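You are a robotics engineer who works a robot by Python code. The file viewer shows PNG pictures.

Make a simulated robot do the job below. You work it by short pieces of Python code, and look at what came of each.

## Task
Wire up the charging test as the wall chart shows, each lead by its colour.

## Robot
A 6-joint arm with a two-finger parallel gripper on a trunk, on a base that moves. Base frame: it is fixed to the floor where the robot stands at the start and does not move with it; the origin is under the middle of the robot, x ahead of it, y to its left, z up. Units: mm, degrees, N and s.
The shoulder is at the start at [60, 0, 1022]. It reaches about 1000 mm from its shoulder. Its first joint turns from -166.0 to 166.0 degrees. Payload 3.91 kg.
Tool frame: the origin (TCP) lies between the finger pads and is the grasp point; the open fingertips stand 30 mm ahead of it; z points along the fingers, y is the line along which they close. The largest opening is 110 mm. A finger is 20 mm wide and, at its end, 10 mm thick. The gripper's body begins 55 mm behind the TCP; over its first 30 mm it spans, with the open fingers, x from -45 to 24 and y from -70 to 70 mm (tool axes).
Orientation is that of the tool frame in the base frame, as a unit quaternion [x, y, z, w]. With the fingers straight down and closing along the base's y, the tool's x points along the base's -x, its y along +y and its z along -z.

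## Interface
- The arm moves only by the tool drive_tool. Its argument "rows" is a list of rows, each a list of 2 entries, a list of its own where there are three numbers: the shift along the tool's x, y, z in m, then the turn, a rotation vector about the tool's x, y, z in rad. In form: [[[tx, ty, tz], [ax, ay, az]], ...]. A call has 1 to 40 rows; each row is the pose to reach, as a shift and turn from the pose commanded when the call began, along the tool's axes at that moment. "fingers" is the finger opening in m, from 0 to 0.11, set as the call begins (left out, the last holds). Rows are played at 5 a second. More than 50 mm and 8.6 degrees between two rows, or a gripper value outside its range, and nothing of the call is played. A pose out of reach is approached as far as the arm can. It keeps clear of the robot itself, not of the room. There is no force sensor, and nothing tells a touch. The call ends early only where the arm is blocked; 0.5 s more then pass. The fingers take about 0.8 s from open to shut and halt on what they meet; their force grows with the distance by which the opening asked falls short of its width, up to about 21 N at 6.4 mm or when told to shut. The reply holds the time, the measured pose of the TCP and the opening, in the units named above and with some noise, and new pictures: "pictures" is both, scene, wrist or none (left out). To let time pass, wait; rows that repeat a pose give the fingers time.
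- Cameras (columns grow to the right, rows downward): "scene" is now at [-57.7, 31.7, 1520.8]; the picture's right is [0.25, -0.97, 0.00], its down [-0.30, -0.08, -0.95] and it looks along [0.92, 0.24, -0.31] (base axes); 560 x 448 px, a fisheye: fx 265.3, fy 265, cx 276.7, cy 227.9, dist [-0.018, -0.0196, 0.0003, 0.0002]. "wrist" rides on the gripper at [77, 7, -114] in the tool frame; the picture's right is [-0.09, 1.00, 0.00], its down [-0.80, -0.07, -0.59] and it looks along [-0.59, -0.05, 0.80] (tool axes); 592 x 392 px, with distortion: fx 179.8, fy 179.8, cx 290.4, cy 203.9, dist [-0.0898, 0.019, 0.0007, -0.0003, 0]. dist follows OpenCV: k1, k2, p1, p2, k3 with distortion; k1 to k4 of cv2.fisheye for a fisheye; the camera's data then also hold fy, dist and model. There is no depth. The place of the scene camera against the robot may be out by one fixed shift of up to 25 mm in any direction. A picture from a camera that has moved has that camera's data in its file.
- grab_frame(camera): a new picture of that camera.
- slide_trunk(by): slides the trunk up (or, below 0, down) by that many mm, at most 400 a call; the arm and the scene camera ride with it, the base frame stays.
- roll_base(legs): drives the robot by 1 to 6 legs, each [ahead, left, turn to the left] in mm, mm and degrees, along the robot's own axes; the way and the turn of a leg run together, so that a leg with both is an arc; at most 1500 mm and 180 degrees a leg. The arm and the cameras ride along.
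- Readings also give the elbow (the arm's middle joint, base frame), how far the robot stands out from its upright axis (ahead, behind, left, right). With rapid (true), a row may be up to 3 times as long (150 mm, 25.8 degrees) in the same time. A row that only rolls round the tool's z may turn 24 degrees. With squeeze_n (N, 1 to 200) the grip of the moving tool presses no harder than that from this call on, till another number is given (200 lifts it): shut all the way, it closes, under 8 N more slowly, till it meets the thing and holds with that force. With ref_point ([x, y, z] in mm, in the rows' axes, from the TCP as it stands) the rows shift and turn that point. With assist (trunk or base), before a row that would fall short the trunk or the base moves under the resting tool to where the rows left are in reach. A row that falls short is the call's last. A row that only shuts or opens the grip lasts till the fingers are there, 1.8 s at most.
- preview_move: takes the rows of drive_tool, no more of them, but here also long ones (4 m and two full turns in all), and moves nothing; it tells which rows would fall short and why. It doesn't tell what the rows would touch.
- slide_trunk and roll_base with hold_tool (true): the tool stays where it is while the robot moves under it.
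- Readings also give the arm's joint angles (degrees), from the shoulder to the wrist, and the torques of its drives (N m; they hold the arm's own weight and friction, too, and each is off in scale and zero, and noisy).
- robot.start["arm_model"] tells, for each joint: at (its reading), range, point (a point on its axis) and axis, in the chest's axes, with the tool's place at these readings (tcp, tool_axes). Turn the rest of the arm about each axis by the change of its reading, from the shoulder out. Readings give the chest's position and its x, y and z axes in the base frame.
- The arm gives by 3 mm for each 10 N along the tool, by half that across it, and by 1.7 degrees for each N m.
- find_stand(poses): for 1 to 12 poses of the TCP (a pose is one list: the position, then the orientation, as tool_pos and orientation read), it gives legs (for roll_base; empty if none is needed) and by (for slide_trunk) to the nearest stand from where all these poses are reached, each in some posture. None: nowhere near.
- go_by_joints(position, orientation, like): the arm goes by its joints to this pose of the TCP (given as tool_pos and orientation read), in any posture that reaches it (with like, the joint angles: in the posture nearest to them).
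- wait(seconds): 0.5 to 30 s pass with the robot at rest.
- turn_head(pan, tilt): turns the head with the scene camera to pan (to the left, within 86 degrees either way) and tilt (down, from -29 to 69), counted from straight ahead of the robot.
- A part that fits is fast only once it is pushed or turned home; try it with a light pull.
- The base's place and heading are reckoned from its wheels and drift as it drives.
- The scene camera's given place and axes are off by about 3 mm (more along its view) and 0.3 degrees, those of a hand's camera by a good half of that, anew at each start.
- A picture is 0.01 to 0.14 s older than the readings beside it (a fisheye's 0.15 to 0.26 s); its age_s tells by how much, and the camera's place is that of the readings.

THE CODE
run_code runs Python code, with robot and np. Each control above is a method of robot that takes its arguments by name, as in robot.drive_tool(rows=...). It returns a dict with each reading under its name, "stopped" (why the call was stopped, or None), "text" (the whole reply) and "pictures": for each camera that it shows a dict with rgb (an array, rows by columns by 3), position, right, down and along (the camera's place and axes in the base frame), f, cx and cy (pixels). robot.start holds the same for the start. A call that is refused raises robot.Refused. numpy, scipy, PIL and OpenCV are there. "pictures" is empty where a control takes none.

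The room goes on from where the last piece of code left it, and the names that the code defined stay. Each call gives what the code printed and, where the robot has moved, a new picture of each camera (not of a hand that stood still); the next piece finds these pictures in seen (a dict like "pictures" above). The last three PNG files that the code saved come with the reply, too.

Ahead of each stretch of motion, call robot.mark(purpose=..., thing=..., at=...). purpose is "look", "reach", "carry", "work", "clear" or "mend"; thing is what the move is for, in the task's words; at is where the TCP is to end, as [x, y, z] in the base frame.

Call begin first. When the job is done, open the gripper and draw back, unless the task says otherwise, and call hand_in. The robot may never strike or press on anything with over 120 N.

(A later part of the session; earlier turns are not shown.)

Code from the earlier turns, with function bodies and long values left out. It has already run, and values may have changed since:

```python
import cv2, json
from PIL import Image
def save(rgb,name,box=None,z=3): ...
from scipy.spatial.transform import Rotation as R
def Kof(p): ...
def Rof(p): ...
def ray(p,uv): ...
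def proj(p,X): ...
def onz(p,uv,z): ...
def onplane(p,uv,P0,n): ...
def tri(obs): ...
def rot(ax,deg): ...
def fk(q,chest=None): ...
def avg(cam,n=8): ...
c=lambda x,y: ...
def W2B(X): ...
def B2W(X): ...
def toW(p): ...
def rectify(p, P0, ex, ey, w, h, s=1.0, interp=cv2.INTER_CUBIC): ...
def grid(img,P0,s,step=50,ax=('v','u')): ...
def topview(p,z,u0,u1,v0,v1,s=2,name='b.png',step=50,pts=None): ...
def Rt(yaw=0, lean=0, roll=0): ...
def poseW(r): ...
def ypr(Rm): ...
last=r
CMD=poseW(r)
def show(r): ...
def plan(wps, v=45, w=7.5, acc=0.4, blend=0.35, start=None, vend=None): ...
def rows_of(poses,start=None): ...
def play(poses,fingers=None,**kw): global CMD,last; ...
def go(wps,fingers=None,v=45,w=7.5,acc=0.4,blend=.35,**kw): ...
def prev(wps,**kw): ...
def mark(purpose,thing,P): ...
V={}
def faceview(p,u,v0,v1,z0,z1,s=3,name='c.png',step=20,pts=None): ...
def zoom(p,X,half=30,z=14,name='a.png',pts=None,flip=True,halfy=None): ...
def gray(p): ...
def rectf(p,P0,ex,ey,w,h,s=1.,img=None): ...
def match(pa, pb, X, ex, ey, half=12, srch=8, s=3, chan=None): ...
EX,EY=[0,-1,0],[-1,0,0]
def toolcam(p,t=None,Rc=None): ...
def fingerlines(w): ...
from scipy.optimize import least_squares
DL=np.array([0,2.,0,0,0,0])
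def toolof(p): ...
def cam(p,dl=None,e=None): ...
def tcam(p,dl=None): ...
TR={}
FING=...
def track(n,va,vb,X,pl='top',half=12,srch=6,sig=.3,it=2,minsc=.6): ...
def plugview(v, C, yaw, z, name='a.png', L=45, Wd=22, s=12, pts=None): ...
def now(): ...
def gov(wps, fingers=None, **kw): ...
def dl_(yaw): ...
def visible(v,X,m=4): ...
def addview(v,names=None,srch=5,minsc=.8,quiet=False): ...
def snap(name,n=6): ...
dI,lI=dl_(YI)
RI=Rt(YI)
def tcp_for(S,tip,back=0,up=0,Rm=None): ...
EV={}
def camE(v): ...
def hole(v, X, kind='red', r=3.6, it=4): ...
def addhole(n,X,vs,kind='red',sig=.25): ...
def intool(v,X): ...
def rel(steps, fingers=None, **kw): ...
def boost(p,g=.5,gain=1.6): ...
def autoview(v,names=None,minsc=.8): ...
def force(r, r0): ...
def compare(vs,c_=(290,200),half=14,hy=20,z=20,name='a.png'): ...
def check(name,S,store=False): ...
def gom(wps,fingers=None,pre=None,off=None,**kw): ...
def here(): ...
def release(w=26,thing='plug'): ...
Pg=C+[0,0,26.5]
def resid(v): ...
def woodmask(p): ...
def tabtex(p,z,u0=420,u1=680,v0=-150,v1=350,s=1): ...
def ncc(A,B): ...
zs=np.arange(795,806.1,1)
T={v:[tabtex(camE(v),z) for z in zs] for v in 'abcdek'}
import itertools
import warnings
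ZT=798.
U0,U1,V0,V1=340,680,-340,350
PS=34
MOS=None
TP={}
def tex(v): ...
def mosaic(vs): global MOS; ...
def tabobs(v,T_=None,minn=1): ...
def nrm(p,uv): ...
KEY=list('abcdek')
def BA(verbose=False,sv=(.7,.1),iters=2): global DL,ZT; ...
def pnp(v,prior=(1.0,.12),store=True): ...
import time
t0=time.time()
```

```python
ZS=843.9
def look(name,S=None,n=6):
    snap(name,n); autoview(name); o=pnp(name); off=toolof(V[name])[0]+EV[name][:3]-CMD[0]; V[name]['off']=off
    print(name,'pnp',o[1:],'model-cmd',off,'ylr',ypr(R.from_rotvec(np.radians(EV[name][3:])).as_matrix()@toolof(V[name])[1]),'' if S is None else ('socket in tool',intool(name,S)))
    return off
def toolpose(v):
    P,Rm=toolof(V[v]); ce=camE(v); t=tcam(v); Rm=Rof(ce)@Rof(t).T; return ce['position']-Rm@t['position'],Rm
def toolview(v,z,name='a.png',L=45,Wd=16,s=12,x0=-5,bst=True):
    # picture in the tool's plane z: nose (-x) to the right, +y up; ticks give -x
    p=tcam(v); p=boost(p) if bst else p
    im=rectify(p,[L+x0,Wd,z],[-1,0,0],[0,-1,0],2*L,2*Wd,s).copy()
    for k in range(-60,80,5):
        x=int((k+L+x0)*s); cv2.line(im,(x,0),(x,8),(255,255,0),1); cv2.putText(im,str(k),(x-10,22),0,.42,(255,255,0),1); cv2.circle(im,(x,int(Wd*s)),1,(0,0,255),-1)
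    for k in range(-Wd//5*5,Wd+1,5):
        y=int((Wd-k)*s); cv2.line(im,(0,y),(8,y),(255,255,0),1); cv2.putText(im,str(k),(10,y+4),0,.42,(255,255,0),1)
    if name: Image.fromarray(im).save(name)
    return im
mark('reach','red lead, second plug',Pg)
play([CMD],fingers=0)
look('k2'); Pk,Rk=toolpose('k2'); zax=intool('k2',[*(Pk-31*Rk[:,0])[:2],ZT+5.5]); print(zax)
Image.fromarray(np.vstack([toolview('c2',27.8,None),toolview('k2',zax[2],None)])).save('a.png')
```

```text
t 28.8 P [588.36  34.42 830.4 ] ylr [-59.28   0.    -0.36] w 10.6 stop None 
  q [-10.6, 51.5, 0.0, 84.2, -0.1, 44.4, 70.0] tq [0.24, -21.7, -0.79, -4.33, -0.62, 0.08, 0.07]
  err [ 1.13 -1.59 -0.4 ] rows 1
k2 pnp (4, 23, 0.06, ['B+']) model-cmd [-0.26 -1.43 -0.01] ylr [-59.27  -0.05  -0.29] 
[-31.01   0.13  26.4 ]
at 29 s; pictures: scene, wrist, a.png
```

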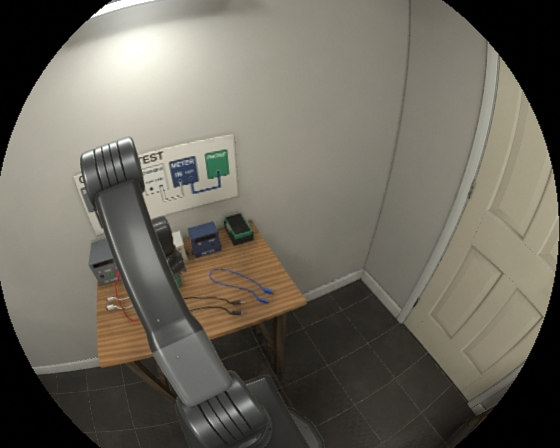

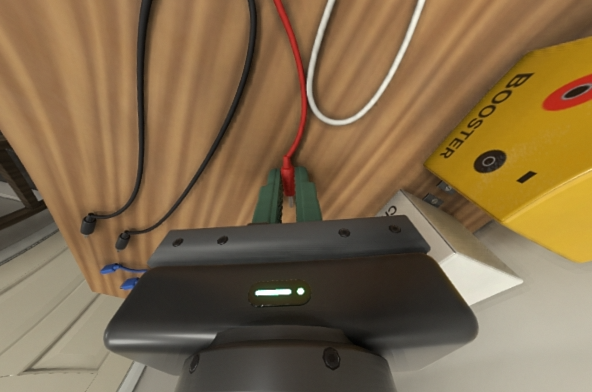

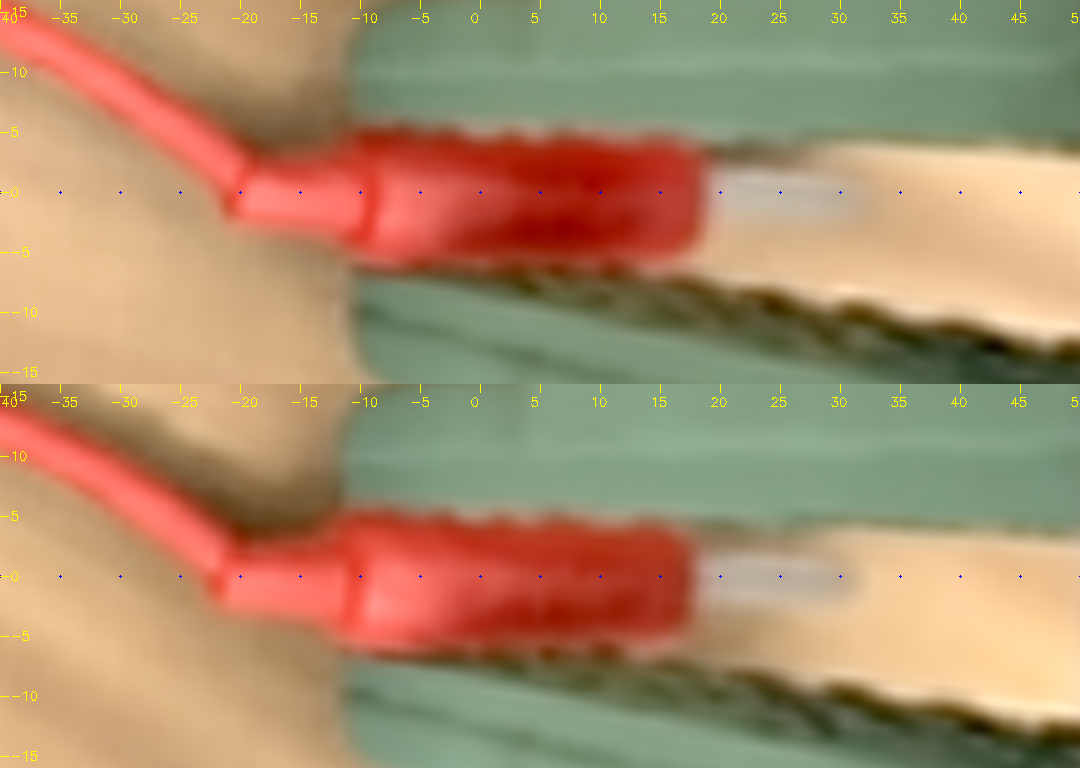

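```python
tip=np.array([-30.8,-.3,26.3]); S=TR['B+']['X'].copy(); S[2]=ZS
OFF=np.array([-.3,-1.,0])
Pn=tcp_for(S,tip,5)
mark('carry','red lead to booster +',tcp_for(S,tip,-16))
gom([(Pg+[0,6,45],Rt(-54)),(Pn+[-32,-12,8],Rt(-8)),(Pn-12*dI,RI),(Pn,RI)],v=32)
R_free=last
look('l',S)
print(resid('l'))
zoom(boost(cam('l')),(290,195),30,14,'a.png',halfy=32,pts=[proj(camE('l'),S),proj(tcam('l'),tip),proj(tcam('l'),tip+[-5,0,0])]);
```

```text
t 31.6 P [651.51 163.62 869.5 ] ylr [ 0.88 -0.09  0.14] w 10.6 stop None 
  q [-21.3, 55.3, 0.0, 66.3, 0.1, 58.3, 20.4] tq [-0.24, -24.42, -0.82, -6.06, -0.85, 0.11, 0.15]
  err [ 0.14 -1.23 -0.7 ] rows 12
l pnp (9, 37, 0.11, ['S-', 'wC']) model-cmd [-0.09 -2.18  0.51] ylr [ 0.89 -0.09  0.18] ('socket in tool', array([-35.67,   0.54,  26.73]))
{'slow': [0.1, 0.0], 'CHA': [0.2, 0.1], 'SG': [0.1, 0.2], 'B+': [-0.4, 0.0], 'DC': [-0.1, 0.0], 'fast': [0.1, 0.0], 'wA': [-0.7, -0.1]}
at 32 s; pictures: scene, wrist, a.png
```

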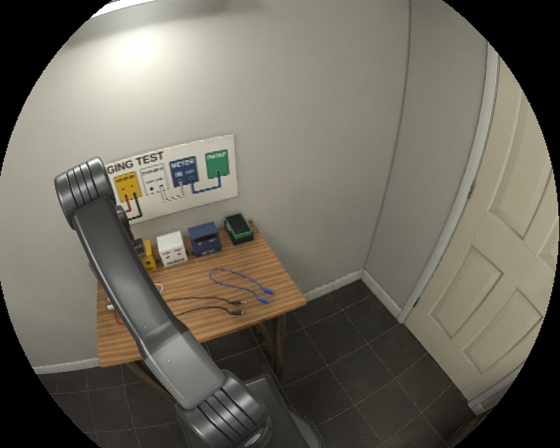

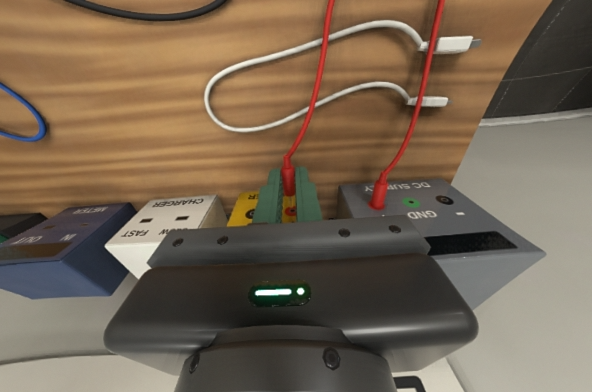

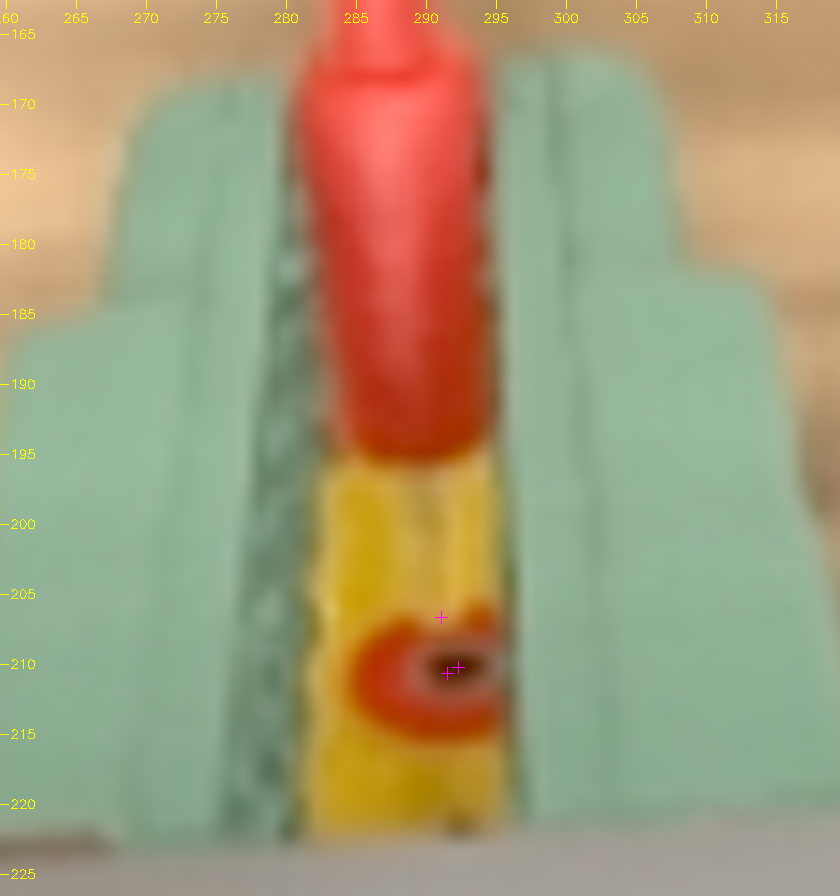

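```python
TR['B+']['dead']=True; TR['wA']['dead']=True; TR['wC']['dead']=True
mark('work','red plug into booster +',tcp_for(S,tip,-16))
rel([(2.5,.5,-.4),(5.5,.5,-.4),(9,.5,-.4)])
look('m',S); print(force(last,R_free)); compare(['l','m'])
```

```text
t 32.4 P [661.06 163.7  868.4 ] ylr [ 0.88 -0.09  0.14] w 10.6 stop None 
  q [-21.1, 56.4, 0.0, 64.3, 0.1, 59.3, 20.2] tq [-0.47, -24.96, -0.76, -6.28, -0.79, 0.0, 0.12]
  err [ 0.69 -1.78 -1.4 ] rows 3
  cam-tool [ 0.47 -1.52 -1.53] [ 0.89 -0.02  0.07]
m pnp (6, 35, 0.1, ['S-']) model-cmd [ 0.2  -1.55 -0.4 ] ylr [ 0.83 -0.11  0.13] ('socket in tool', array([-26.54,  -0.33,  25.31]))
[-0.21 -0.53 -0.42]
at 32 s; pictures: scene, wrist, a.png
```

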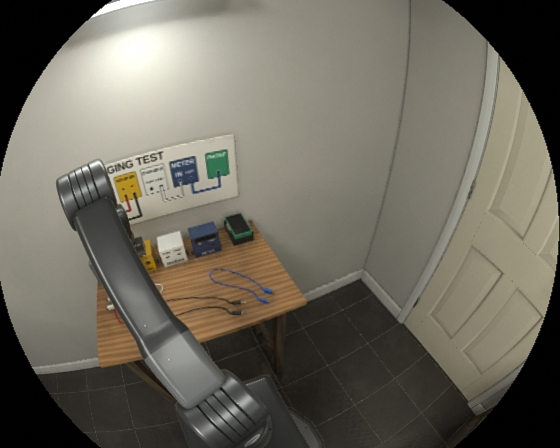

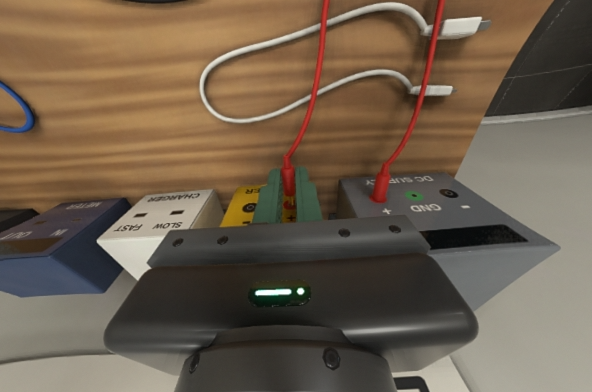

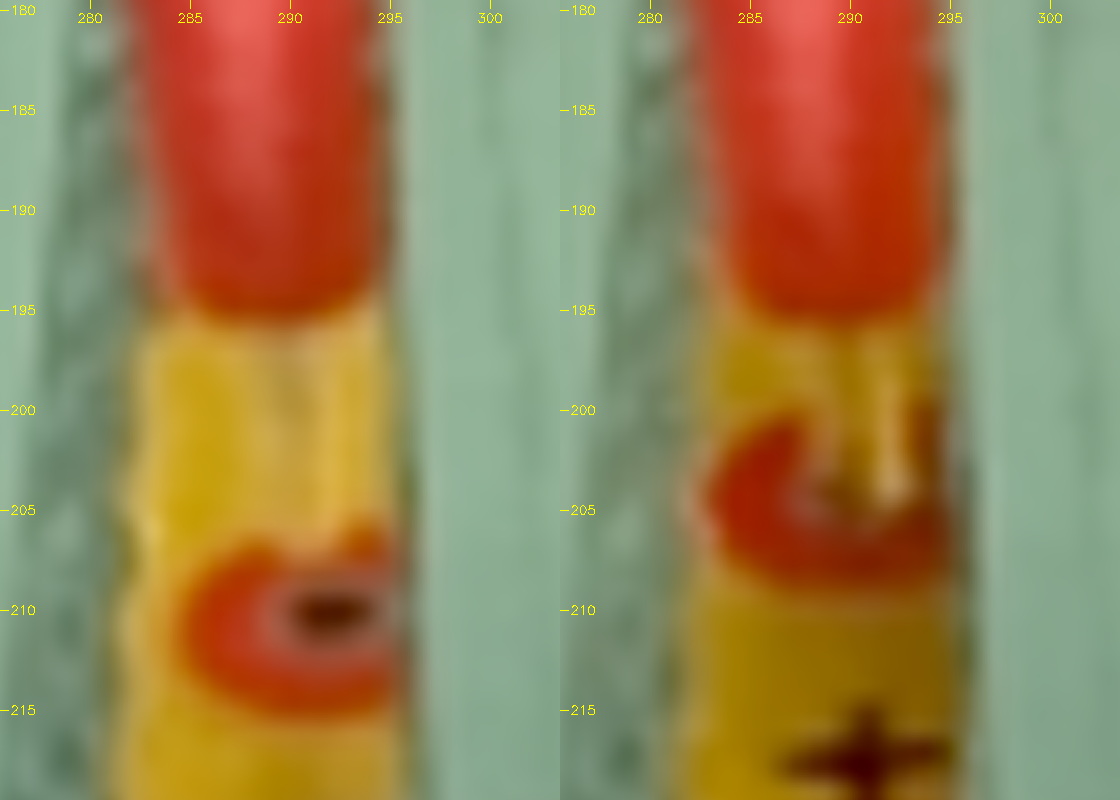

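```python
rel([(4.5,0,.3),(9,0,.4),(13,0,.4),(15.5,0,.4)]); look('n',S); print(force(last,R_free))
rel([(-3,0,0),(-5.5,0,0)]); look('o',S); print(force(last,R_free))
compare(['m','n','o'],(290,185),18,32,14)
```

```text
t 33.5 P [673.03 164.95 868.6 ] ylr [ 0.88 -0.72 -0.09] w 10.6 stop None 
  q [-20.7, 58.1, 0.0, 60.7, 0.1, 61.8, 19.9] tq [-0.36, -25.83, -0.84, -9.35, -1.1, -1.8, -0.03]
  err [-2.84 -0.78 -1.6 ] rows 4
  cam-tool [-3.16 -1.66 -0.45] [ 0.75 -0.65 -0.12]
n pnp (9, 34, 0.14, ['S-']) model-cmd [-2.61 -1.59 -0.69] ylr [ 0.7  -0.71 -0.04] ('socket in tool', array([-14.08,  -0.26,  25.35]))
[-7.84 -2.52  0.84]
t 34.1 P [672.9 164.9 868.3] ylr [ 0.88  0.11 -0.02] w 10.6 stop None 
  q [-20.7, 57.5, 0.0, 61.8, 0.0, 60.5, 20.0] tq [-1.34, -25.81, -0.85, -4.62, -0.39, 1.31, 0.05]
  err [ 2.53 -0.74 -1.9 ] rows 2
  cam-tool [ 3.07 -2.06 -1.73] [0.81 0.07 0.04]
o pnp (9, 34, 0.14, ['S-']) model-cmd [ 2.91 -1.48 -0.96] ylr [ 0.75 -0.03  0.08] ('socket in tool', array([-13.83,  -0.26,  25.22]))
[ 6.01 -0.33 -3.49]
at 34 s; pictures: scene, wrist, a.png
```

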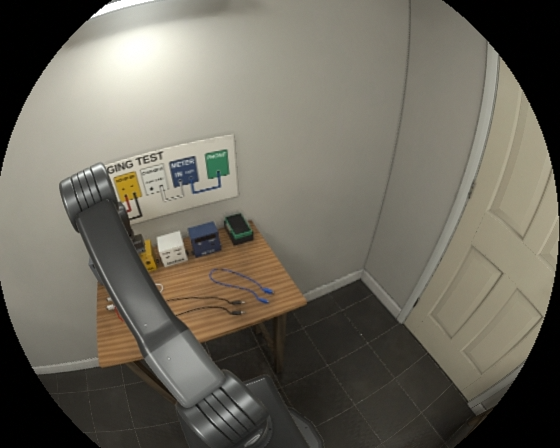

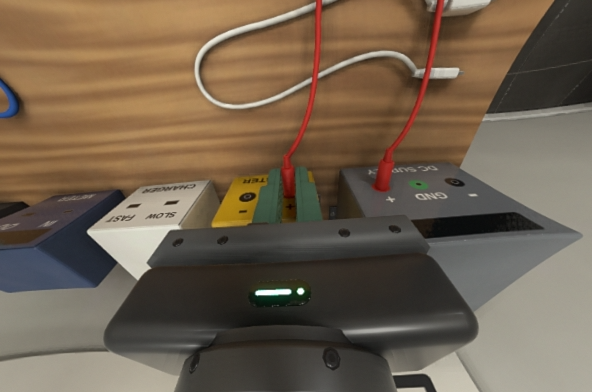

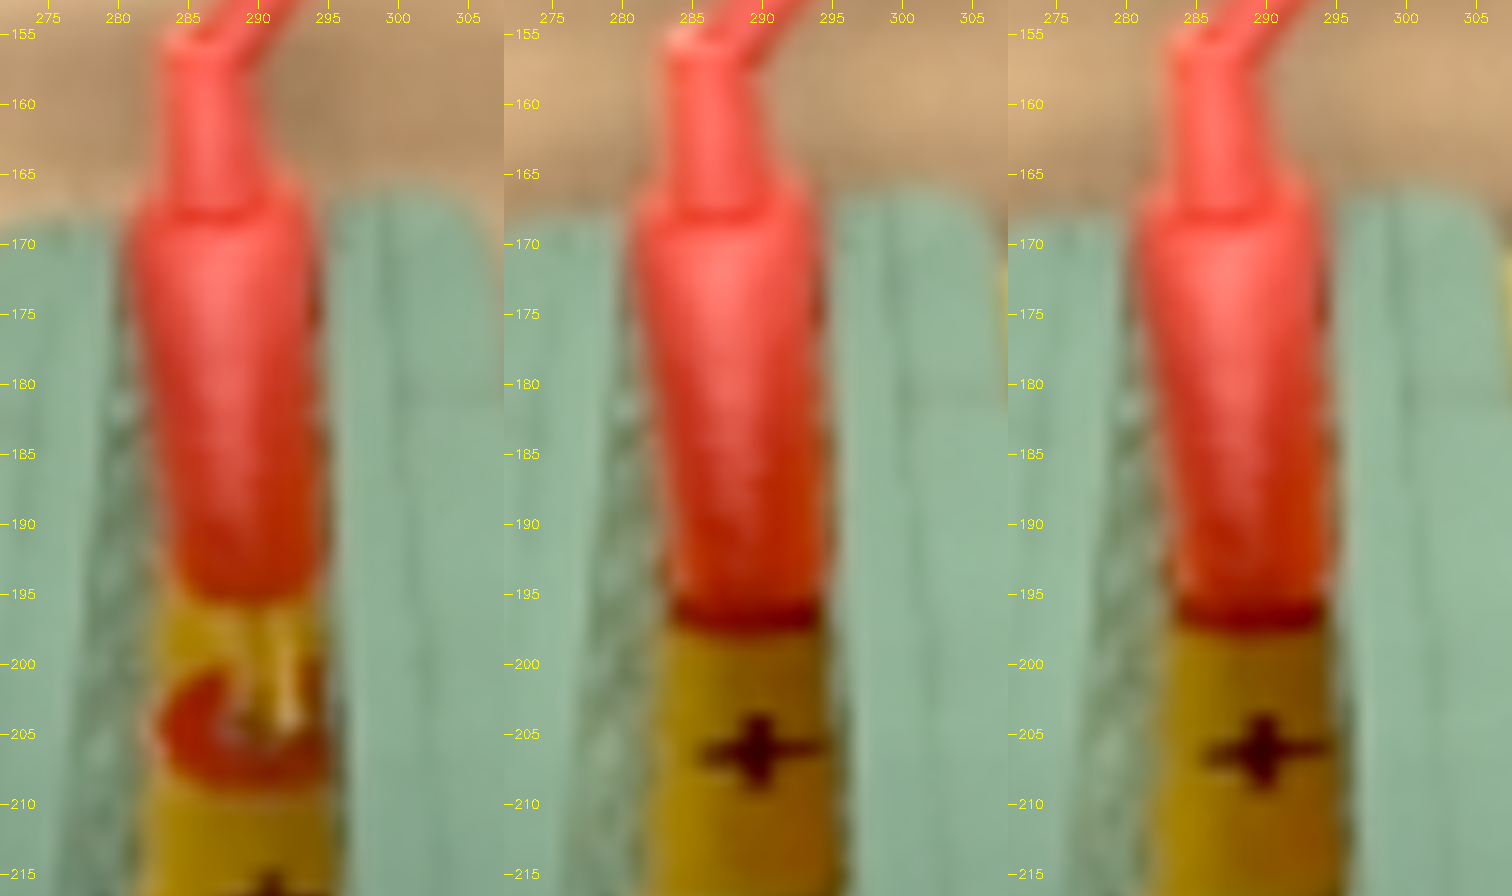

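```python
def seg(p,pts): return np.array(pts,float)
def boxlines(F,yaw,L,wy,wz,zc,nose=None):
    # F: centre of the body's front (u,v); returns polylines
    d,l=dl_(yaw); z=np.array([0,0,1.]); C=np.array([F[0],F[1],zc]); out=[]
    for (a0,a1,y,h) in [(-L,0,wy,wz)]+([(0,*nose)] if nose else []):
        c_=lambda a,i,j:C+a*d+i*y/2*l+j*h/2*z
        for j in(1,-1): out.append(np.array([c_(a0,-1,j),c_(a1,-1,j),c_(a1,1,j),c_(a0,1,j),c_(a0,-1,j)]))
    return out
LA=boxlines([558.8,309.7],88.7,26,9,16,ZT+8,(10,4.5,12)); LC=boxlines([599.3,311],88.7,25,7.5,12,ZT+6,(6.5,2.5,8.3))
pnp('h')
ims=[zoom(camE(v),X,40,9,None,halfy=20,pts=LA+LC) for v in ('d','h','l') for X in ([558,299,808],[600,299,806])]
Image.fromarray(np.vstack([np.hstack(ims[i:i+2]) for i in (0,2,4)])).save('a.png')
topview(camE('l'),802,500,720,-120,380,3,'b.png',step=20);
```

```text
at 34 s; pictures: a.png, b.png
```

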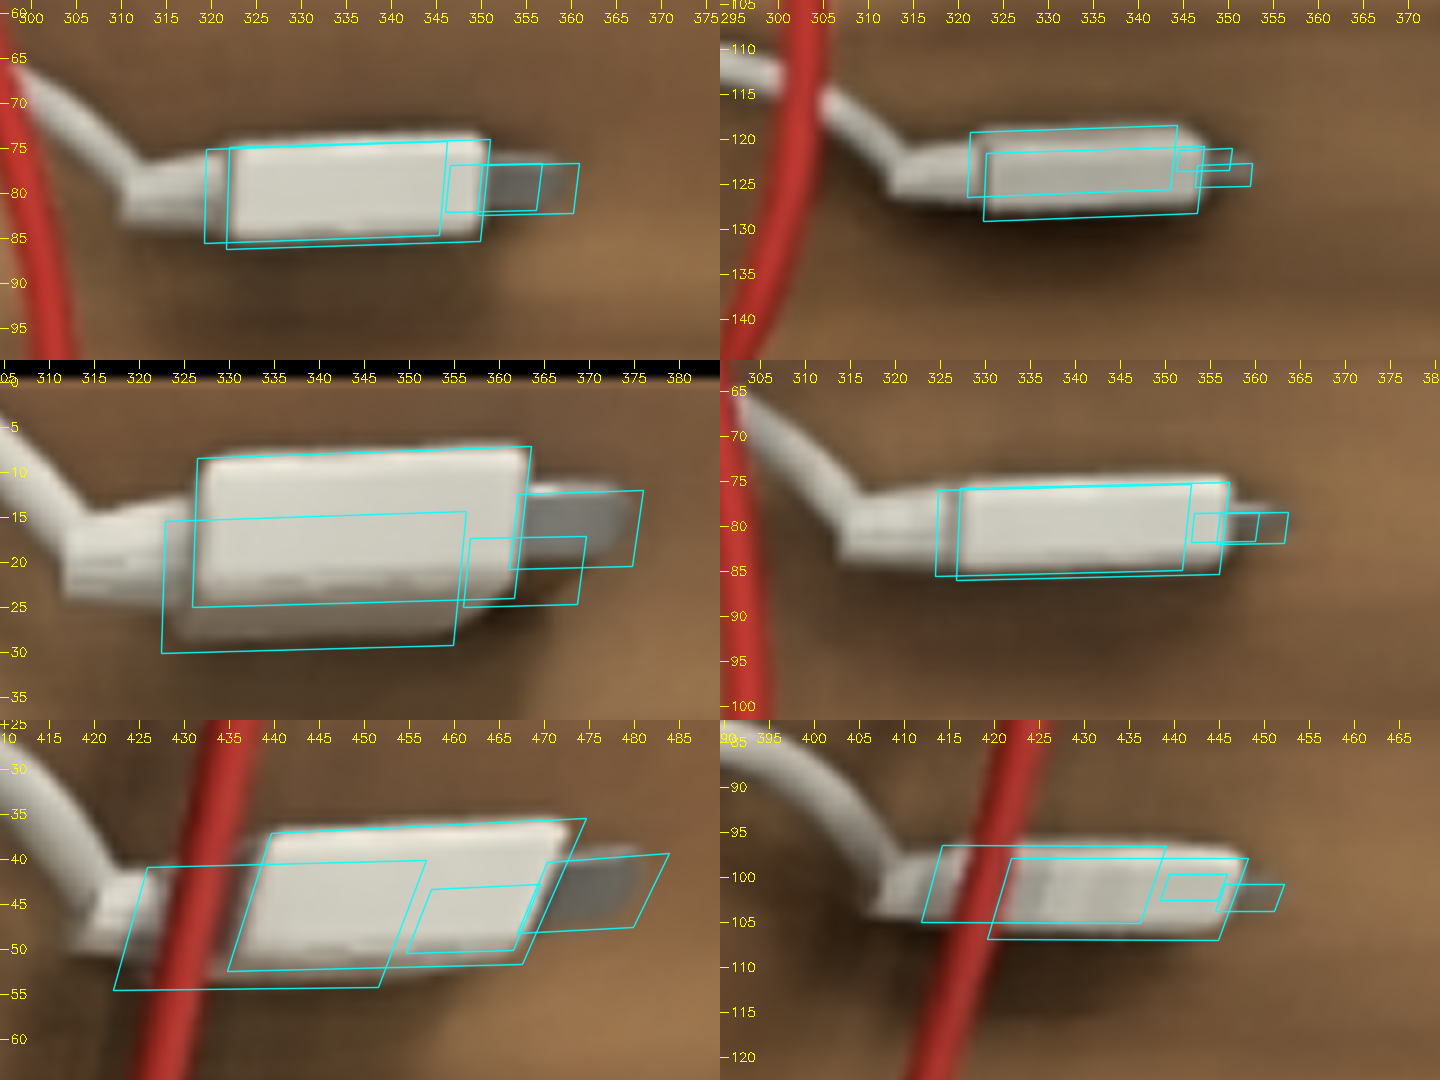

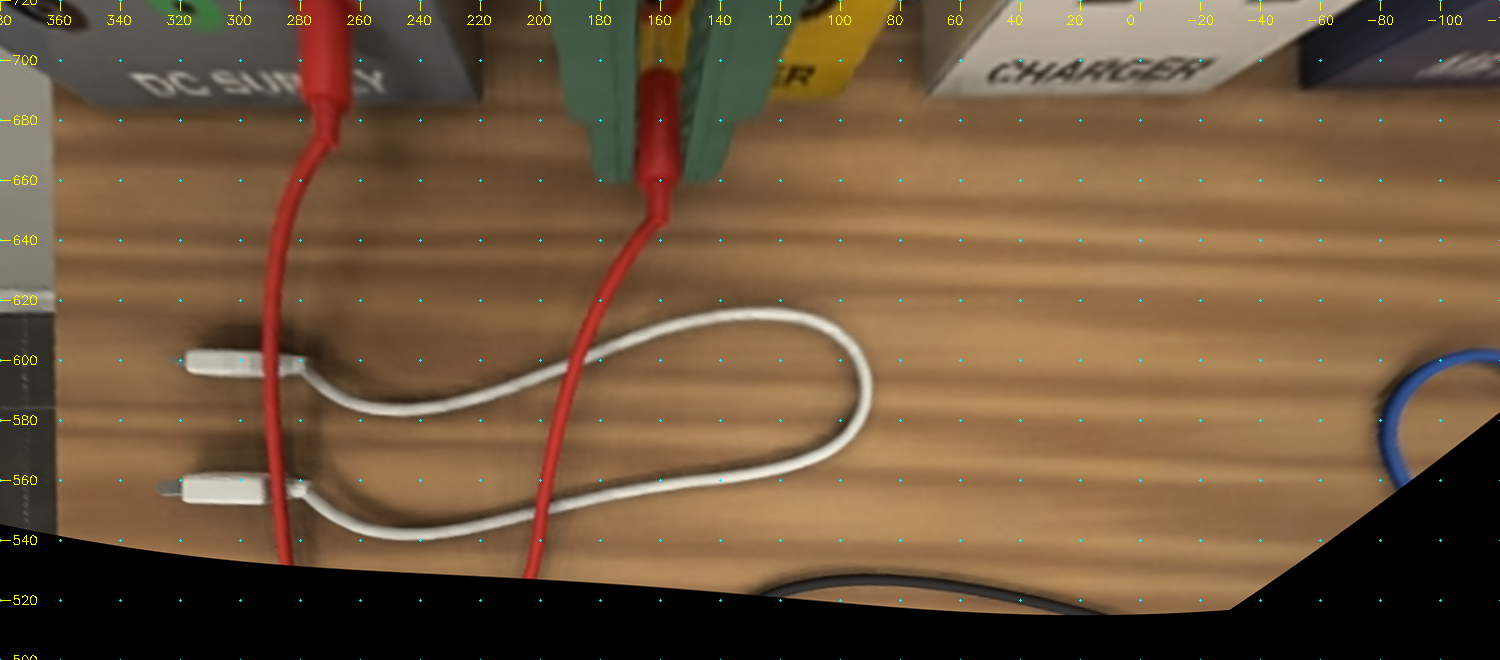

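```python
OFF=np.array([0,-1.2,-.2])
mark('clear','red plug in booster +',here()+[-8,0,35])
release(24)
yawA=88.7; dA,lA=dl_(yawA); fall=-lA     # falls toward the wall
FA=np.array([558.5,309.7,ZT]); PIV=FA-14.5*dA+4.5*fall
def tipose(ye,ze,w,PIV,fall): return PIV+(ye+w/2)*fall+[0,0,ze+30]
Ph=tipose(-11.5,45,24,PIV,fall); print(Ph)
mark('reach','white lead, USB-A plug',tipose(-11.5,11.5,24,PIV,fall))
wp=[(here()+[-8,0,38],RI),([585,260,900],Rt(62)),(Ph,Rt(yawA))]
prev(wp); gom(wp,v=38)
look('p'); 
topview(camE('p'),807,440,720,120,380,4,'b.png',step=20);
```

```text
t 34.9 P [671.37 164.87 868.9 ] ylr [ 0.77 -0.18  0.27] w 23.6 stop None 
  q [-20.7, 57.4, 0.0, 61.8, 0.2, 60.7, 19.9] tq [0.36, -25.67, -0.96, -6.02, -0.74, 0.13, 0.08]
  err [ 1.01 -0.77 -1.3 ] rows 1
[563.17 295.09 873.88]
every row is in reach
t 39.2 P [564.89 295.01 873.6 ] ylr [88.48 -0.22  0.12] w 23.6 stop None 
  q [-36.6, 52.0, 0.0, 72.7, -0.1, 55.4, -51.7] tq [0.16, -23.72, -0.87, -5.52, -0.75, -0.03, 0.05]
  err [ 1.72 -1.28 -0.48] rows 16
p pnp (3, 9, 0.12, []) model-cmd [ 0.57 -2.08  1.34] ylr [88.5  -0.12  0.11]
at 39 s; pictures: scene, wrist, b.png
```

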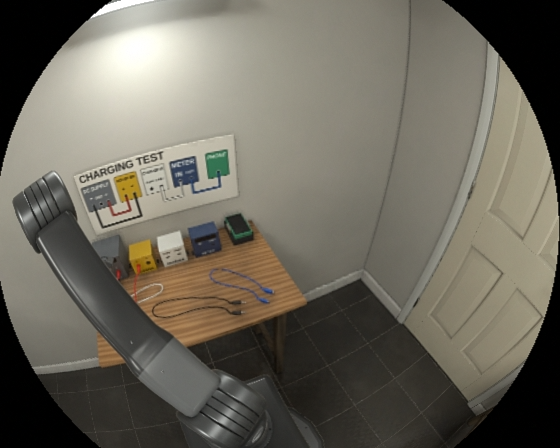

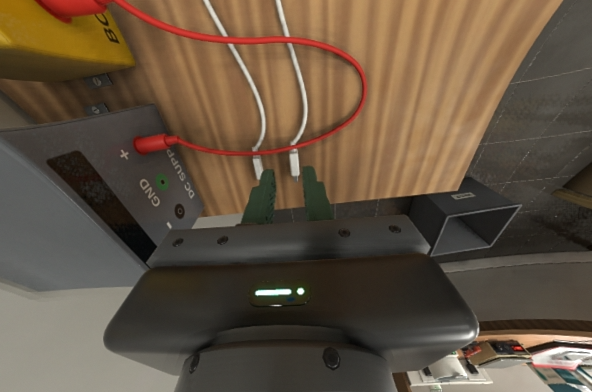

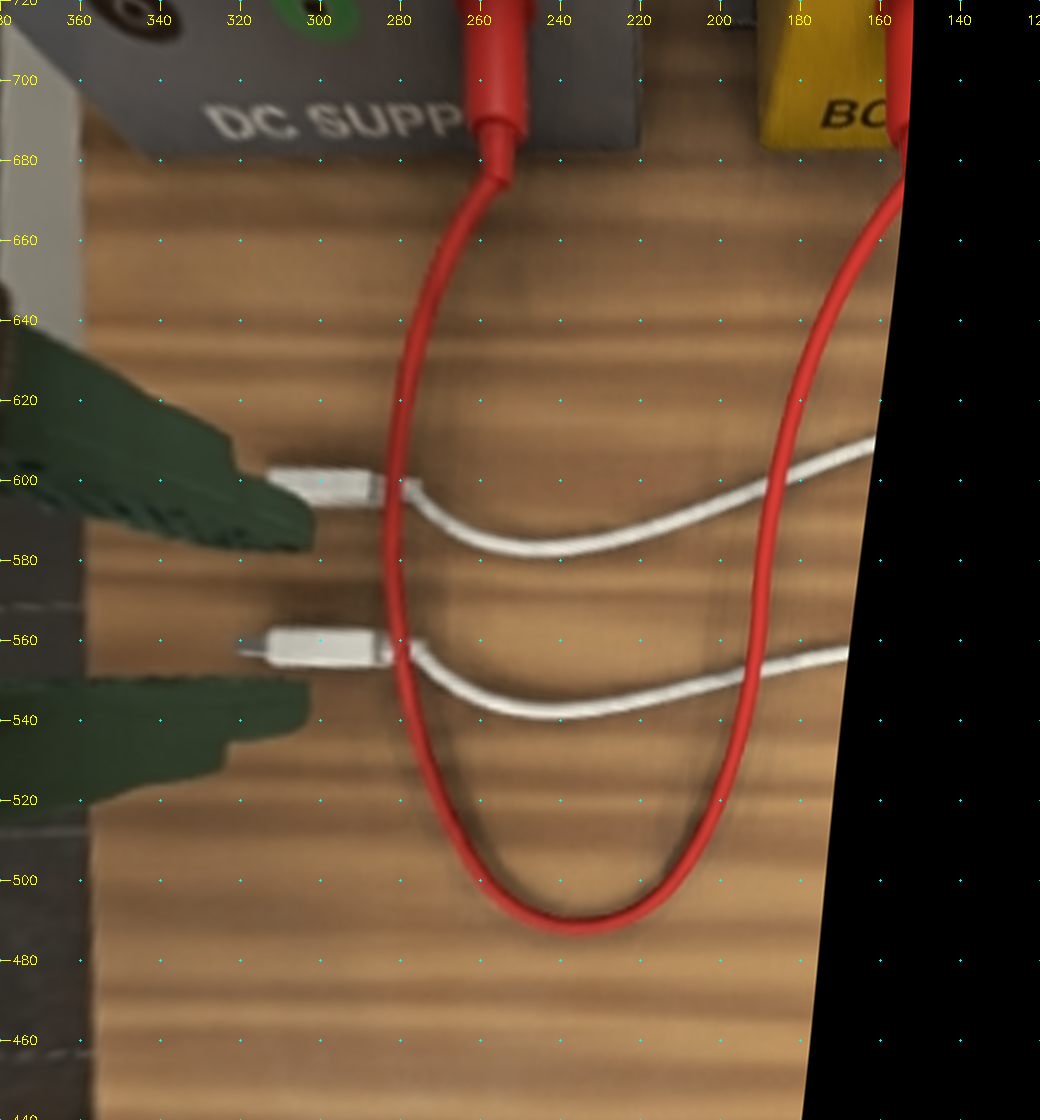

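```python
print(resid('p'), toolof(V['p'])[0]-CMD[0])
for v in ('l','m','n','o'):
    for n in ('S-','wA','wC'): TR[n]['obs'].pop(v,None)
KEY+=['l','p']
BA(['S','B','boostm','fast','slow'])
for v in KEY: print(v,EV[v],'true-cmd',toolof(V[v])[0]+EV[v][:3]-V[v]['cmd'][0])
LA=boxlines([558.5,309.7],88.7,26,9,16,ZT+8,(9,4.5,12))
zoom(camE('p'),[558,299,808],30,14,'a.png',pts=LA);
```

```text
{'SG': [-0.2, 0.0], 'S-': [0.0, 0.0], 'DC': [-0.0, 0.0]} [-0.38 -2.9   1.06]
DL [-0.59  1.3  -0.27 -0.11  0.01 -0.15] ZT 799.36 sd [0.39 0.34 0.67 0.09 0.09 0.14 1.26] cost 29.4 n 660 table rms [0.04 0.3 ]
  slow [688.36  45.   845.43] sd [0.82 0.86 1.16] 0.1
  BOO [686.78 161.61 813.65] sd [0.76 0.46 1.23] 0.1
  boostm [687.47 124.58 844.8 ] sd [0.75 0.53 1.09] 0.0
  S+ [685.78 248.2  843.59] sd [1.02 0.51 1.35] 0.1
  SG [684.94 284.59 843.81] sd [0.93 0.64 1.21] 0.1
  B+ [686.52 164.19 844.37] sd [0.75 0.45 1.09] 0.4
  S- [684.05 320.53 844.14] sd [1.45 1.08 1.78] 0.1
  fast [689.47   3.24 843.06] sd [0.91 1.19 1.22] 0.1
a [-0.34 -0.11 -0.12 -0.03  0.03 -0.02] true-cmd [-0.57 -1.57  0.05]
b [-0.56 -0.04  0.11  0.04  0.01  0.04] true-cmd [ 0.54 -1.08  0.17]
c [-0.2  -0.87  0.54 -0.05  0.04  0.06] true-cmd [ 0.96 -0.64  0.67]
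d [-0.39  0.57  0.04 -0.04 -0.07 -0.06] true-cmd [-0.81  0.25  0.38]
e [ 0.59 -0.25 -0.59 -0.01  0.   -0.07] true-cmd [-0.59 -1.48 -0.36]
k [ 0.91  0.92  0.27  0.01 -0.06  0.05] true-cmd [-0.16 -0.95 -0.38]
l [-0.35 -0.85 -0.5   0.09  0.09 -0.02] true-cmd [ 0.05 -2.    0.69]
p [ 0.58  0.61  0.19  0.05 -0.05  0.04] true-cmd [ 0.19 -2.28  1.25]
at 39 s; pictures: a.png
```

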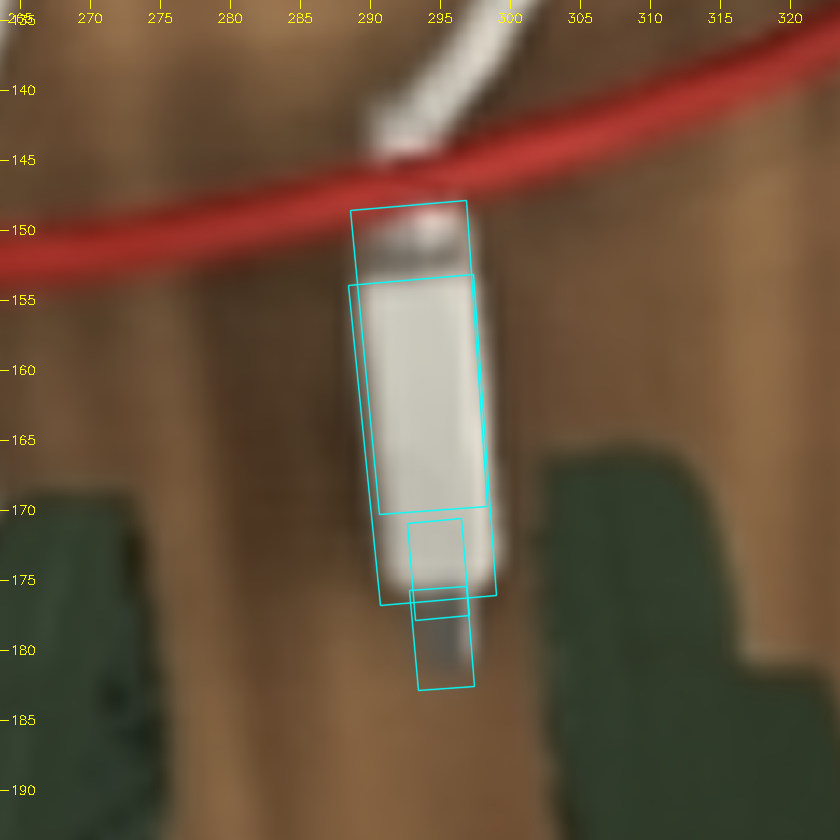

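```python
OFF=np.array([.3,-1.8,.6])
FA=np.array([558.0,309.5,ZT]); PIV=FA-14*dA+4.5*fall
RA=Rt(yawA)
E=[(-11.5,32),(-11.5,18),(-11.3,12),(-8.8,12.1),(-6.2,13.7),(-3.3,14.7),(0,15),(3.2,14.7),(6.2,13.7)]
mark('work','tip the white USB-A plug flat',tipose(*E[-1],24,PIV,fall))
play([(tipose(y,z,24,PIV,fall)-OFF,RA) for y,z in E])
look('q')
zoom(camE('q'),(290,170),50,11,'a.png',pts=boxlines(FA[:2]+12.5*fall[:2],88.7,26,16,9,ZT+4.5,(9,12,4.5)));
```

```text
t 41.2 P [582.46 295.16 843.4 ] ylr [88.48 -0.22  0.12] w 23.6 stop None 
  q [-35.6, 56.4, 0.0, 69.8, -0.1, 53.9, -52.8] tq [0.13, -23.94, -0.87, -5.22, -0.79, 0.01, 0.11]
  err [ 2.38 -1.63  0.94] rows 9
q pnp (2, 25, 0.08, []) model-cmd [ 1.54 -3.13  0.76] ylr [88.49 -0.15  0.14]
at 41 s; pictures: scene, wrist, a.png
```

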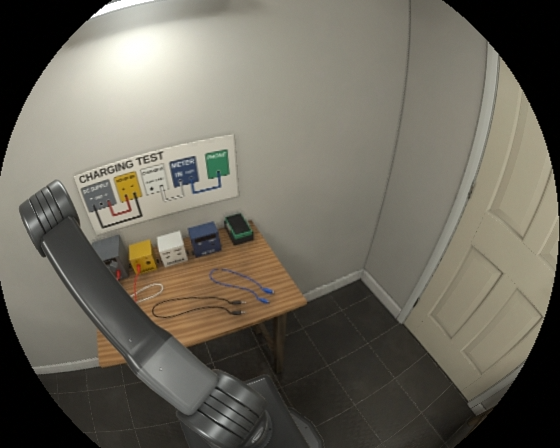

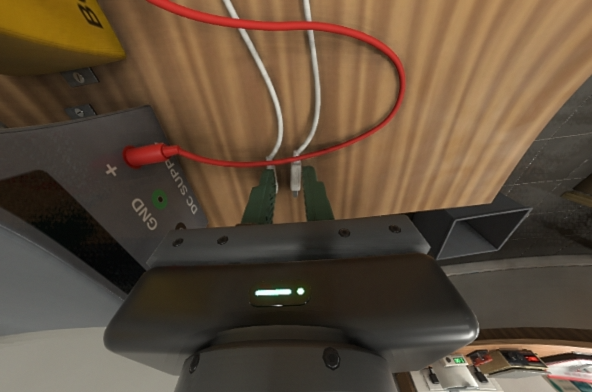

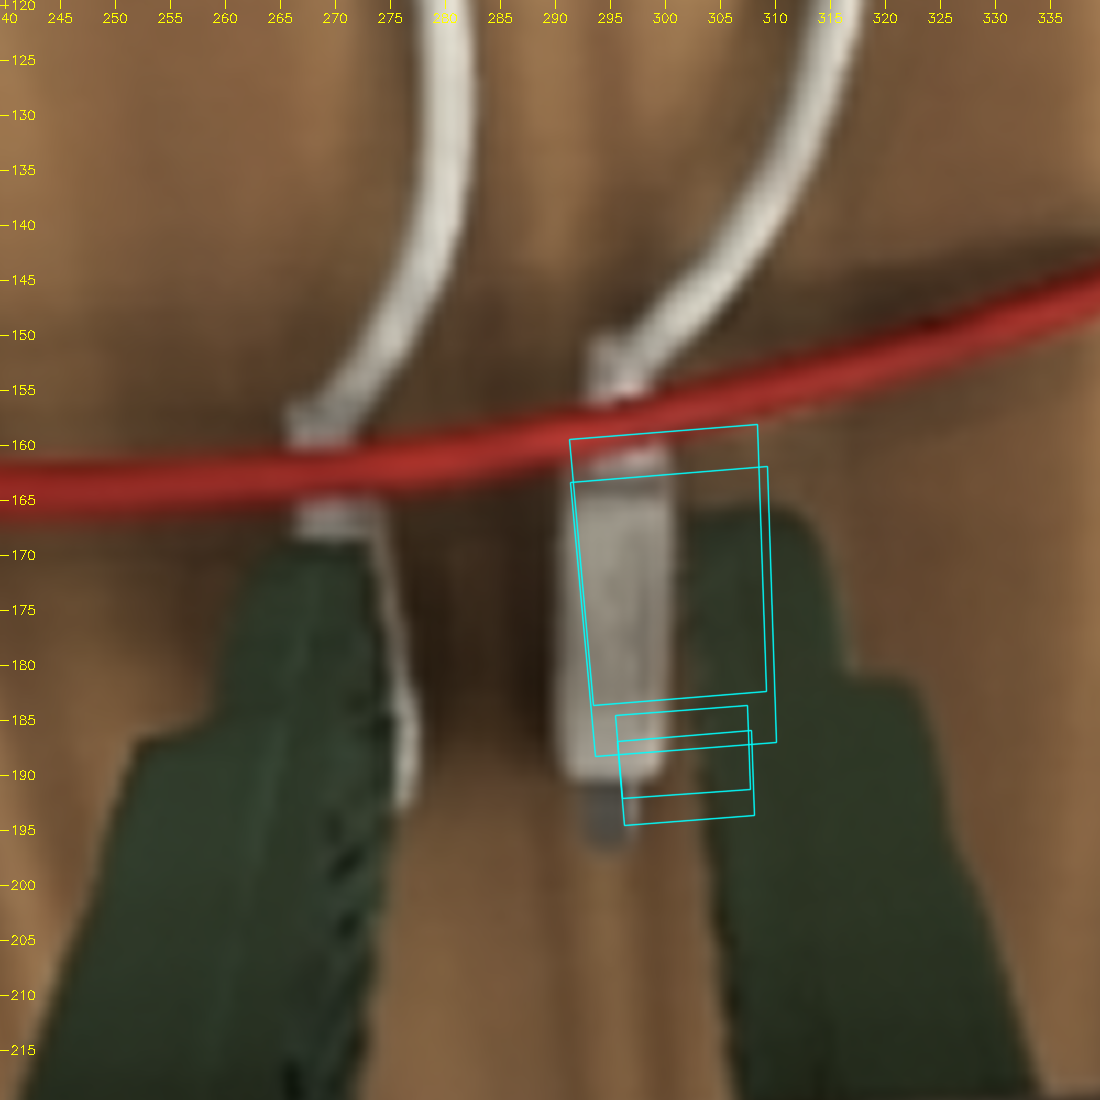

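```python
OFF=np.array([.8,-2.6,.7])
def edgepose(Q,Rm,w,sg):
    # TCP for which the inner tip edge of the finger on side sg (tool y) is at Q
    return np.array(Q,float)-Rm@np.array([0,sg*w/2-.3,30])
RP=Rt(yawA,0,-17); print(RP[:,2],RP[:,1])
B0=np.array([562.5,295,ZT])
mark('mend','white lead, USB-A plug',edgepose(B0+[-3,0,20],RP,20,-1))
ps=[(edgepose(B0+[x,0,z],RA,24,-1)-OFF,RA) for x,z in [(27,14.3),(21,13.5),(15,10.5),(8,10),(2,10),(0,10),(2,13),(2.5,19)]]
ps+=[(edgepose(B0+[x,0,z],Rt(yawA,0,r_),24,-1)-OFF,Rt(yawA,0,r_)) for x,z,r_ in [(2,22,-5),(0,22.5,-12),(-1,22,-17)]]
play(ps)
look('r')
zoom(camE('r'),(285,175),40,14,'a.png',pts=boxlines([558,309.5],88.7,26,9,16,ZT+8,(9,4.5,12)));
```

```text
[ 0.29 -0.01 -0.96] [-0.96  0.02 -0.29]
t 43.8 P [541.19 298.36 845.8 ] ylr [ 88.63   0.09 -16.96] w 23.6 stop None 
  q [-41.8, 50.2, 0.0, 90.5, -24.1, 28.9, -26.6] tq [0.45, -21.59, -0.78, -3.95, -0.76, -0.16, 0.1]
  err [1.02 0.29 0.04] rows 11
r pnp (3, 22, 0.16, []) model-cmd [ 0.32 -1.59  0.28] ylr [ 88.58   0.19 -16.85]
at 44 s; pictures: scene, wrist, a.png
```

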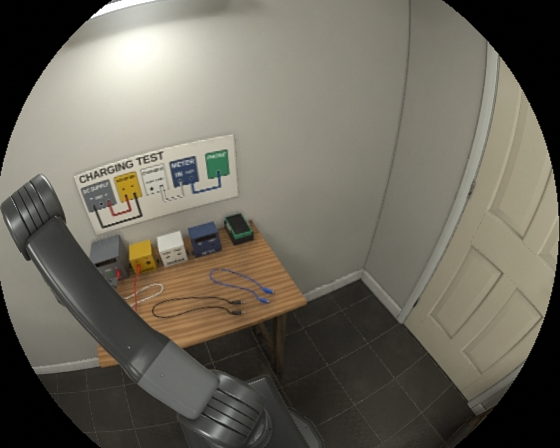

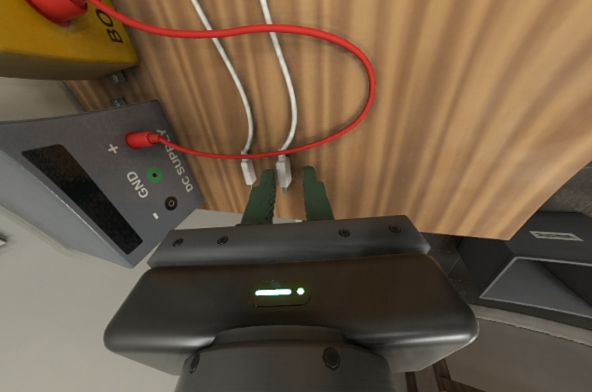

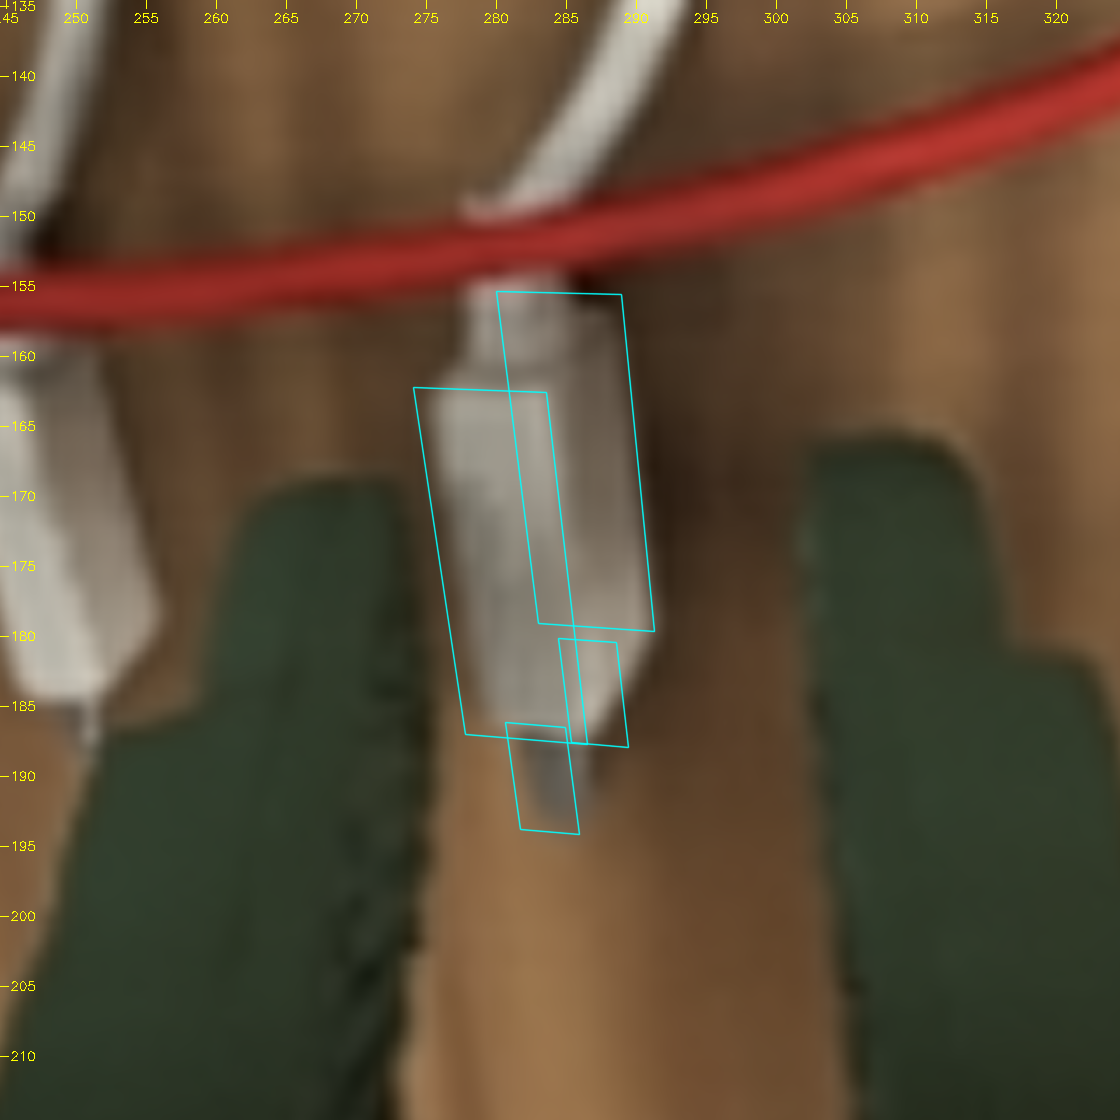

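```python
OFF=V['r']['off'].copy()
yawA=89.5; dA,lA=dl_(yawA); fall=-lA; RP=Rt(yawA,0,-17)
PIV=np.array([561.7,294.3,ZT])
E=[(-2.2,21),(-2.8,19.5),(-2.8,17),(-2.8,14.7),(-1.8,14.7),(0.3,14.9),(3,14.6),(6,13.6),(8.3,12.2),(9.8,10.9),(10.5,10)]
ps=[(edgepose(PIV+y*fall+[0,0,z],RP,20,-1)-OFF,RP) for y,z in E]
mark('work','roll the white USB-A plug flat',ps[-1][0])
r0=last
play(ps,fingers=20)
look('s'); print(force(last,r0))
def edgeW(v,sg):
    P,Rm=toolpose(v); return P+Rm@np.array([0,sg*V[v]['width']/2-.3,30])
print(edgeW('s',-1)-PIV,edgeW('s',1)-PIV)
zoom(boost(camE('s')),(288,170),40,14,'a.png');
```

```text
t 46.3 P [554.94 294.99 836.1 ] ylr [ 89.56   0.08 -16.75] w 19.6 stop None 
  q [-40.5, 52.0, 0.0, 88.7, -23.5, 28.4, -29.2] tq [0.54, -21.18, -1.02, -4.52, -0.63, -0.01, 0.04]
  err [ 1.68 -0.97  1.34] rows 11
s pnp (3, 18, 0.14, []) model-cmd [ 0.91 -2.07  1.24] ylr [ 89.49   0.12 -16.77] 
[0.19 0.25 0.13]
[10.59 -0.37 10.86] [-8.18 -0.19  5.2 ]
at 46 s; pictures: scene, wrist, a.png
```

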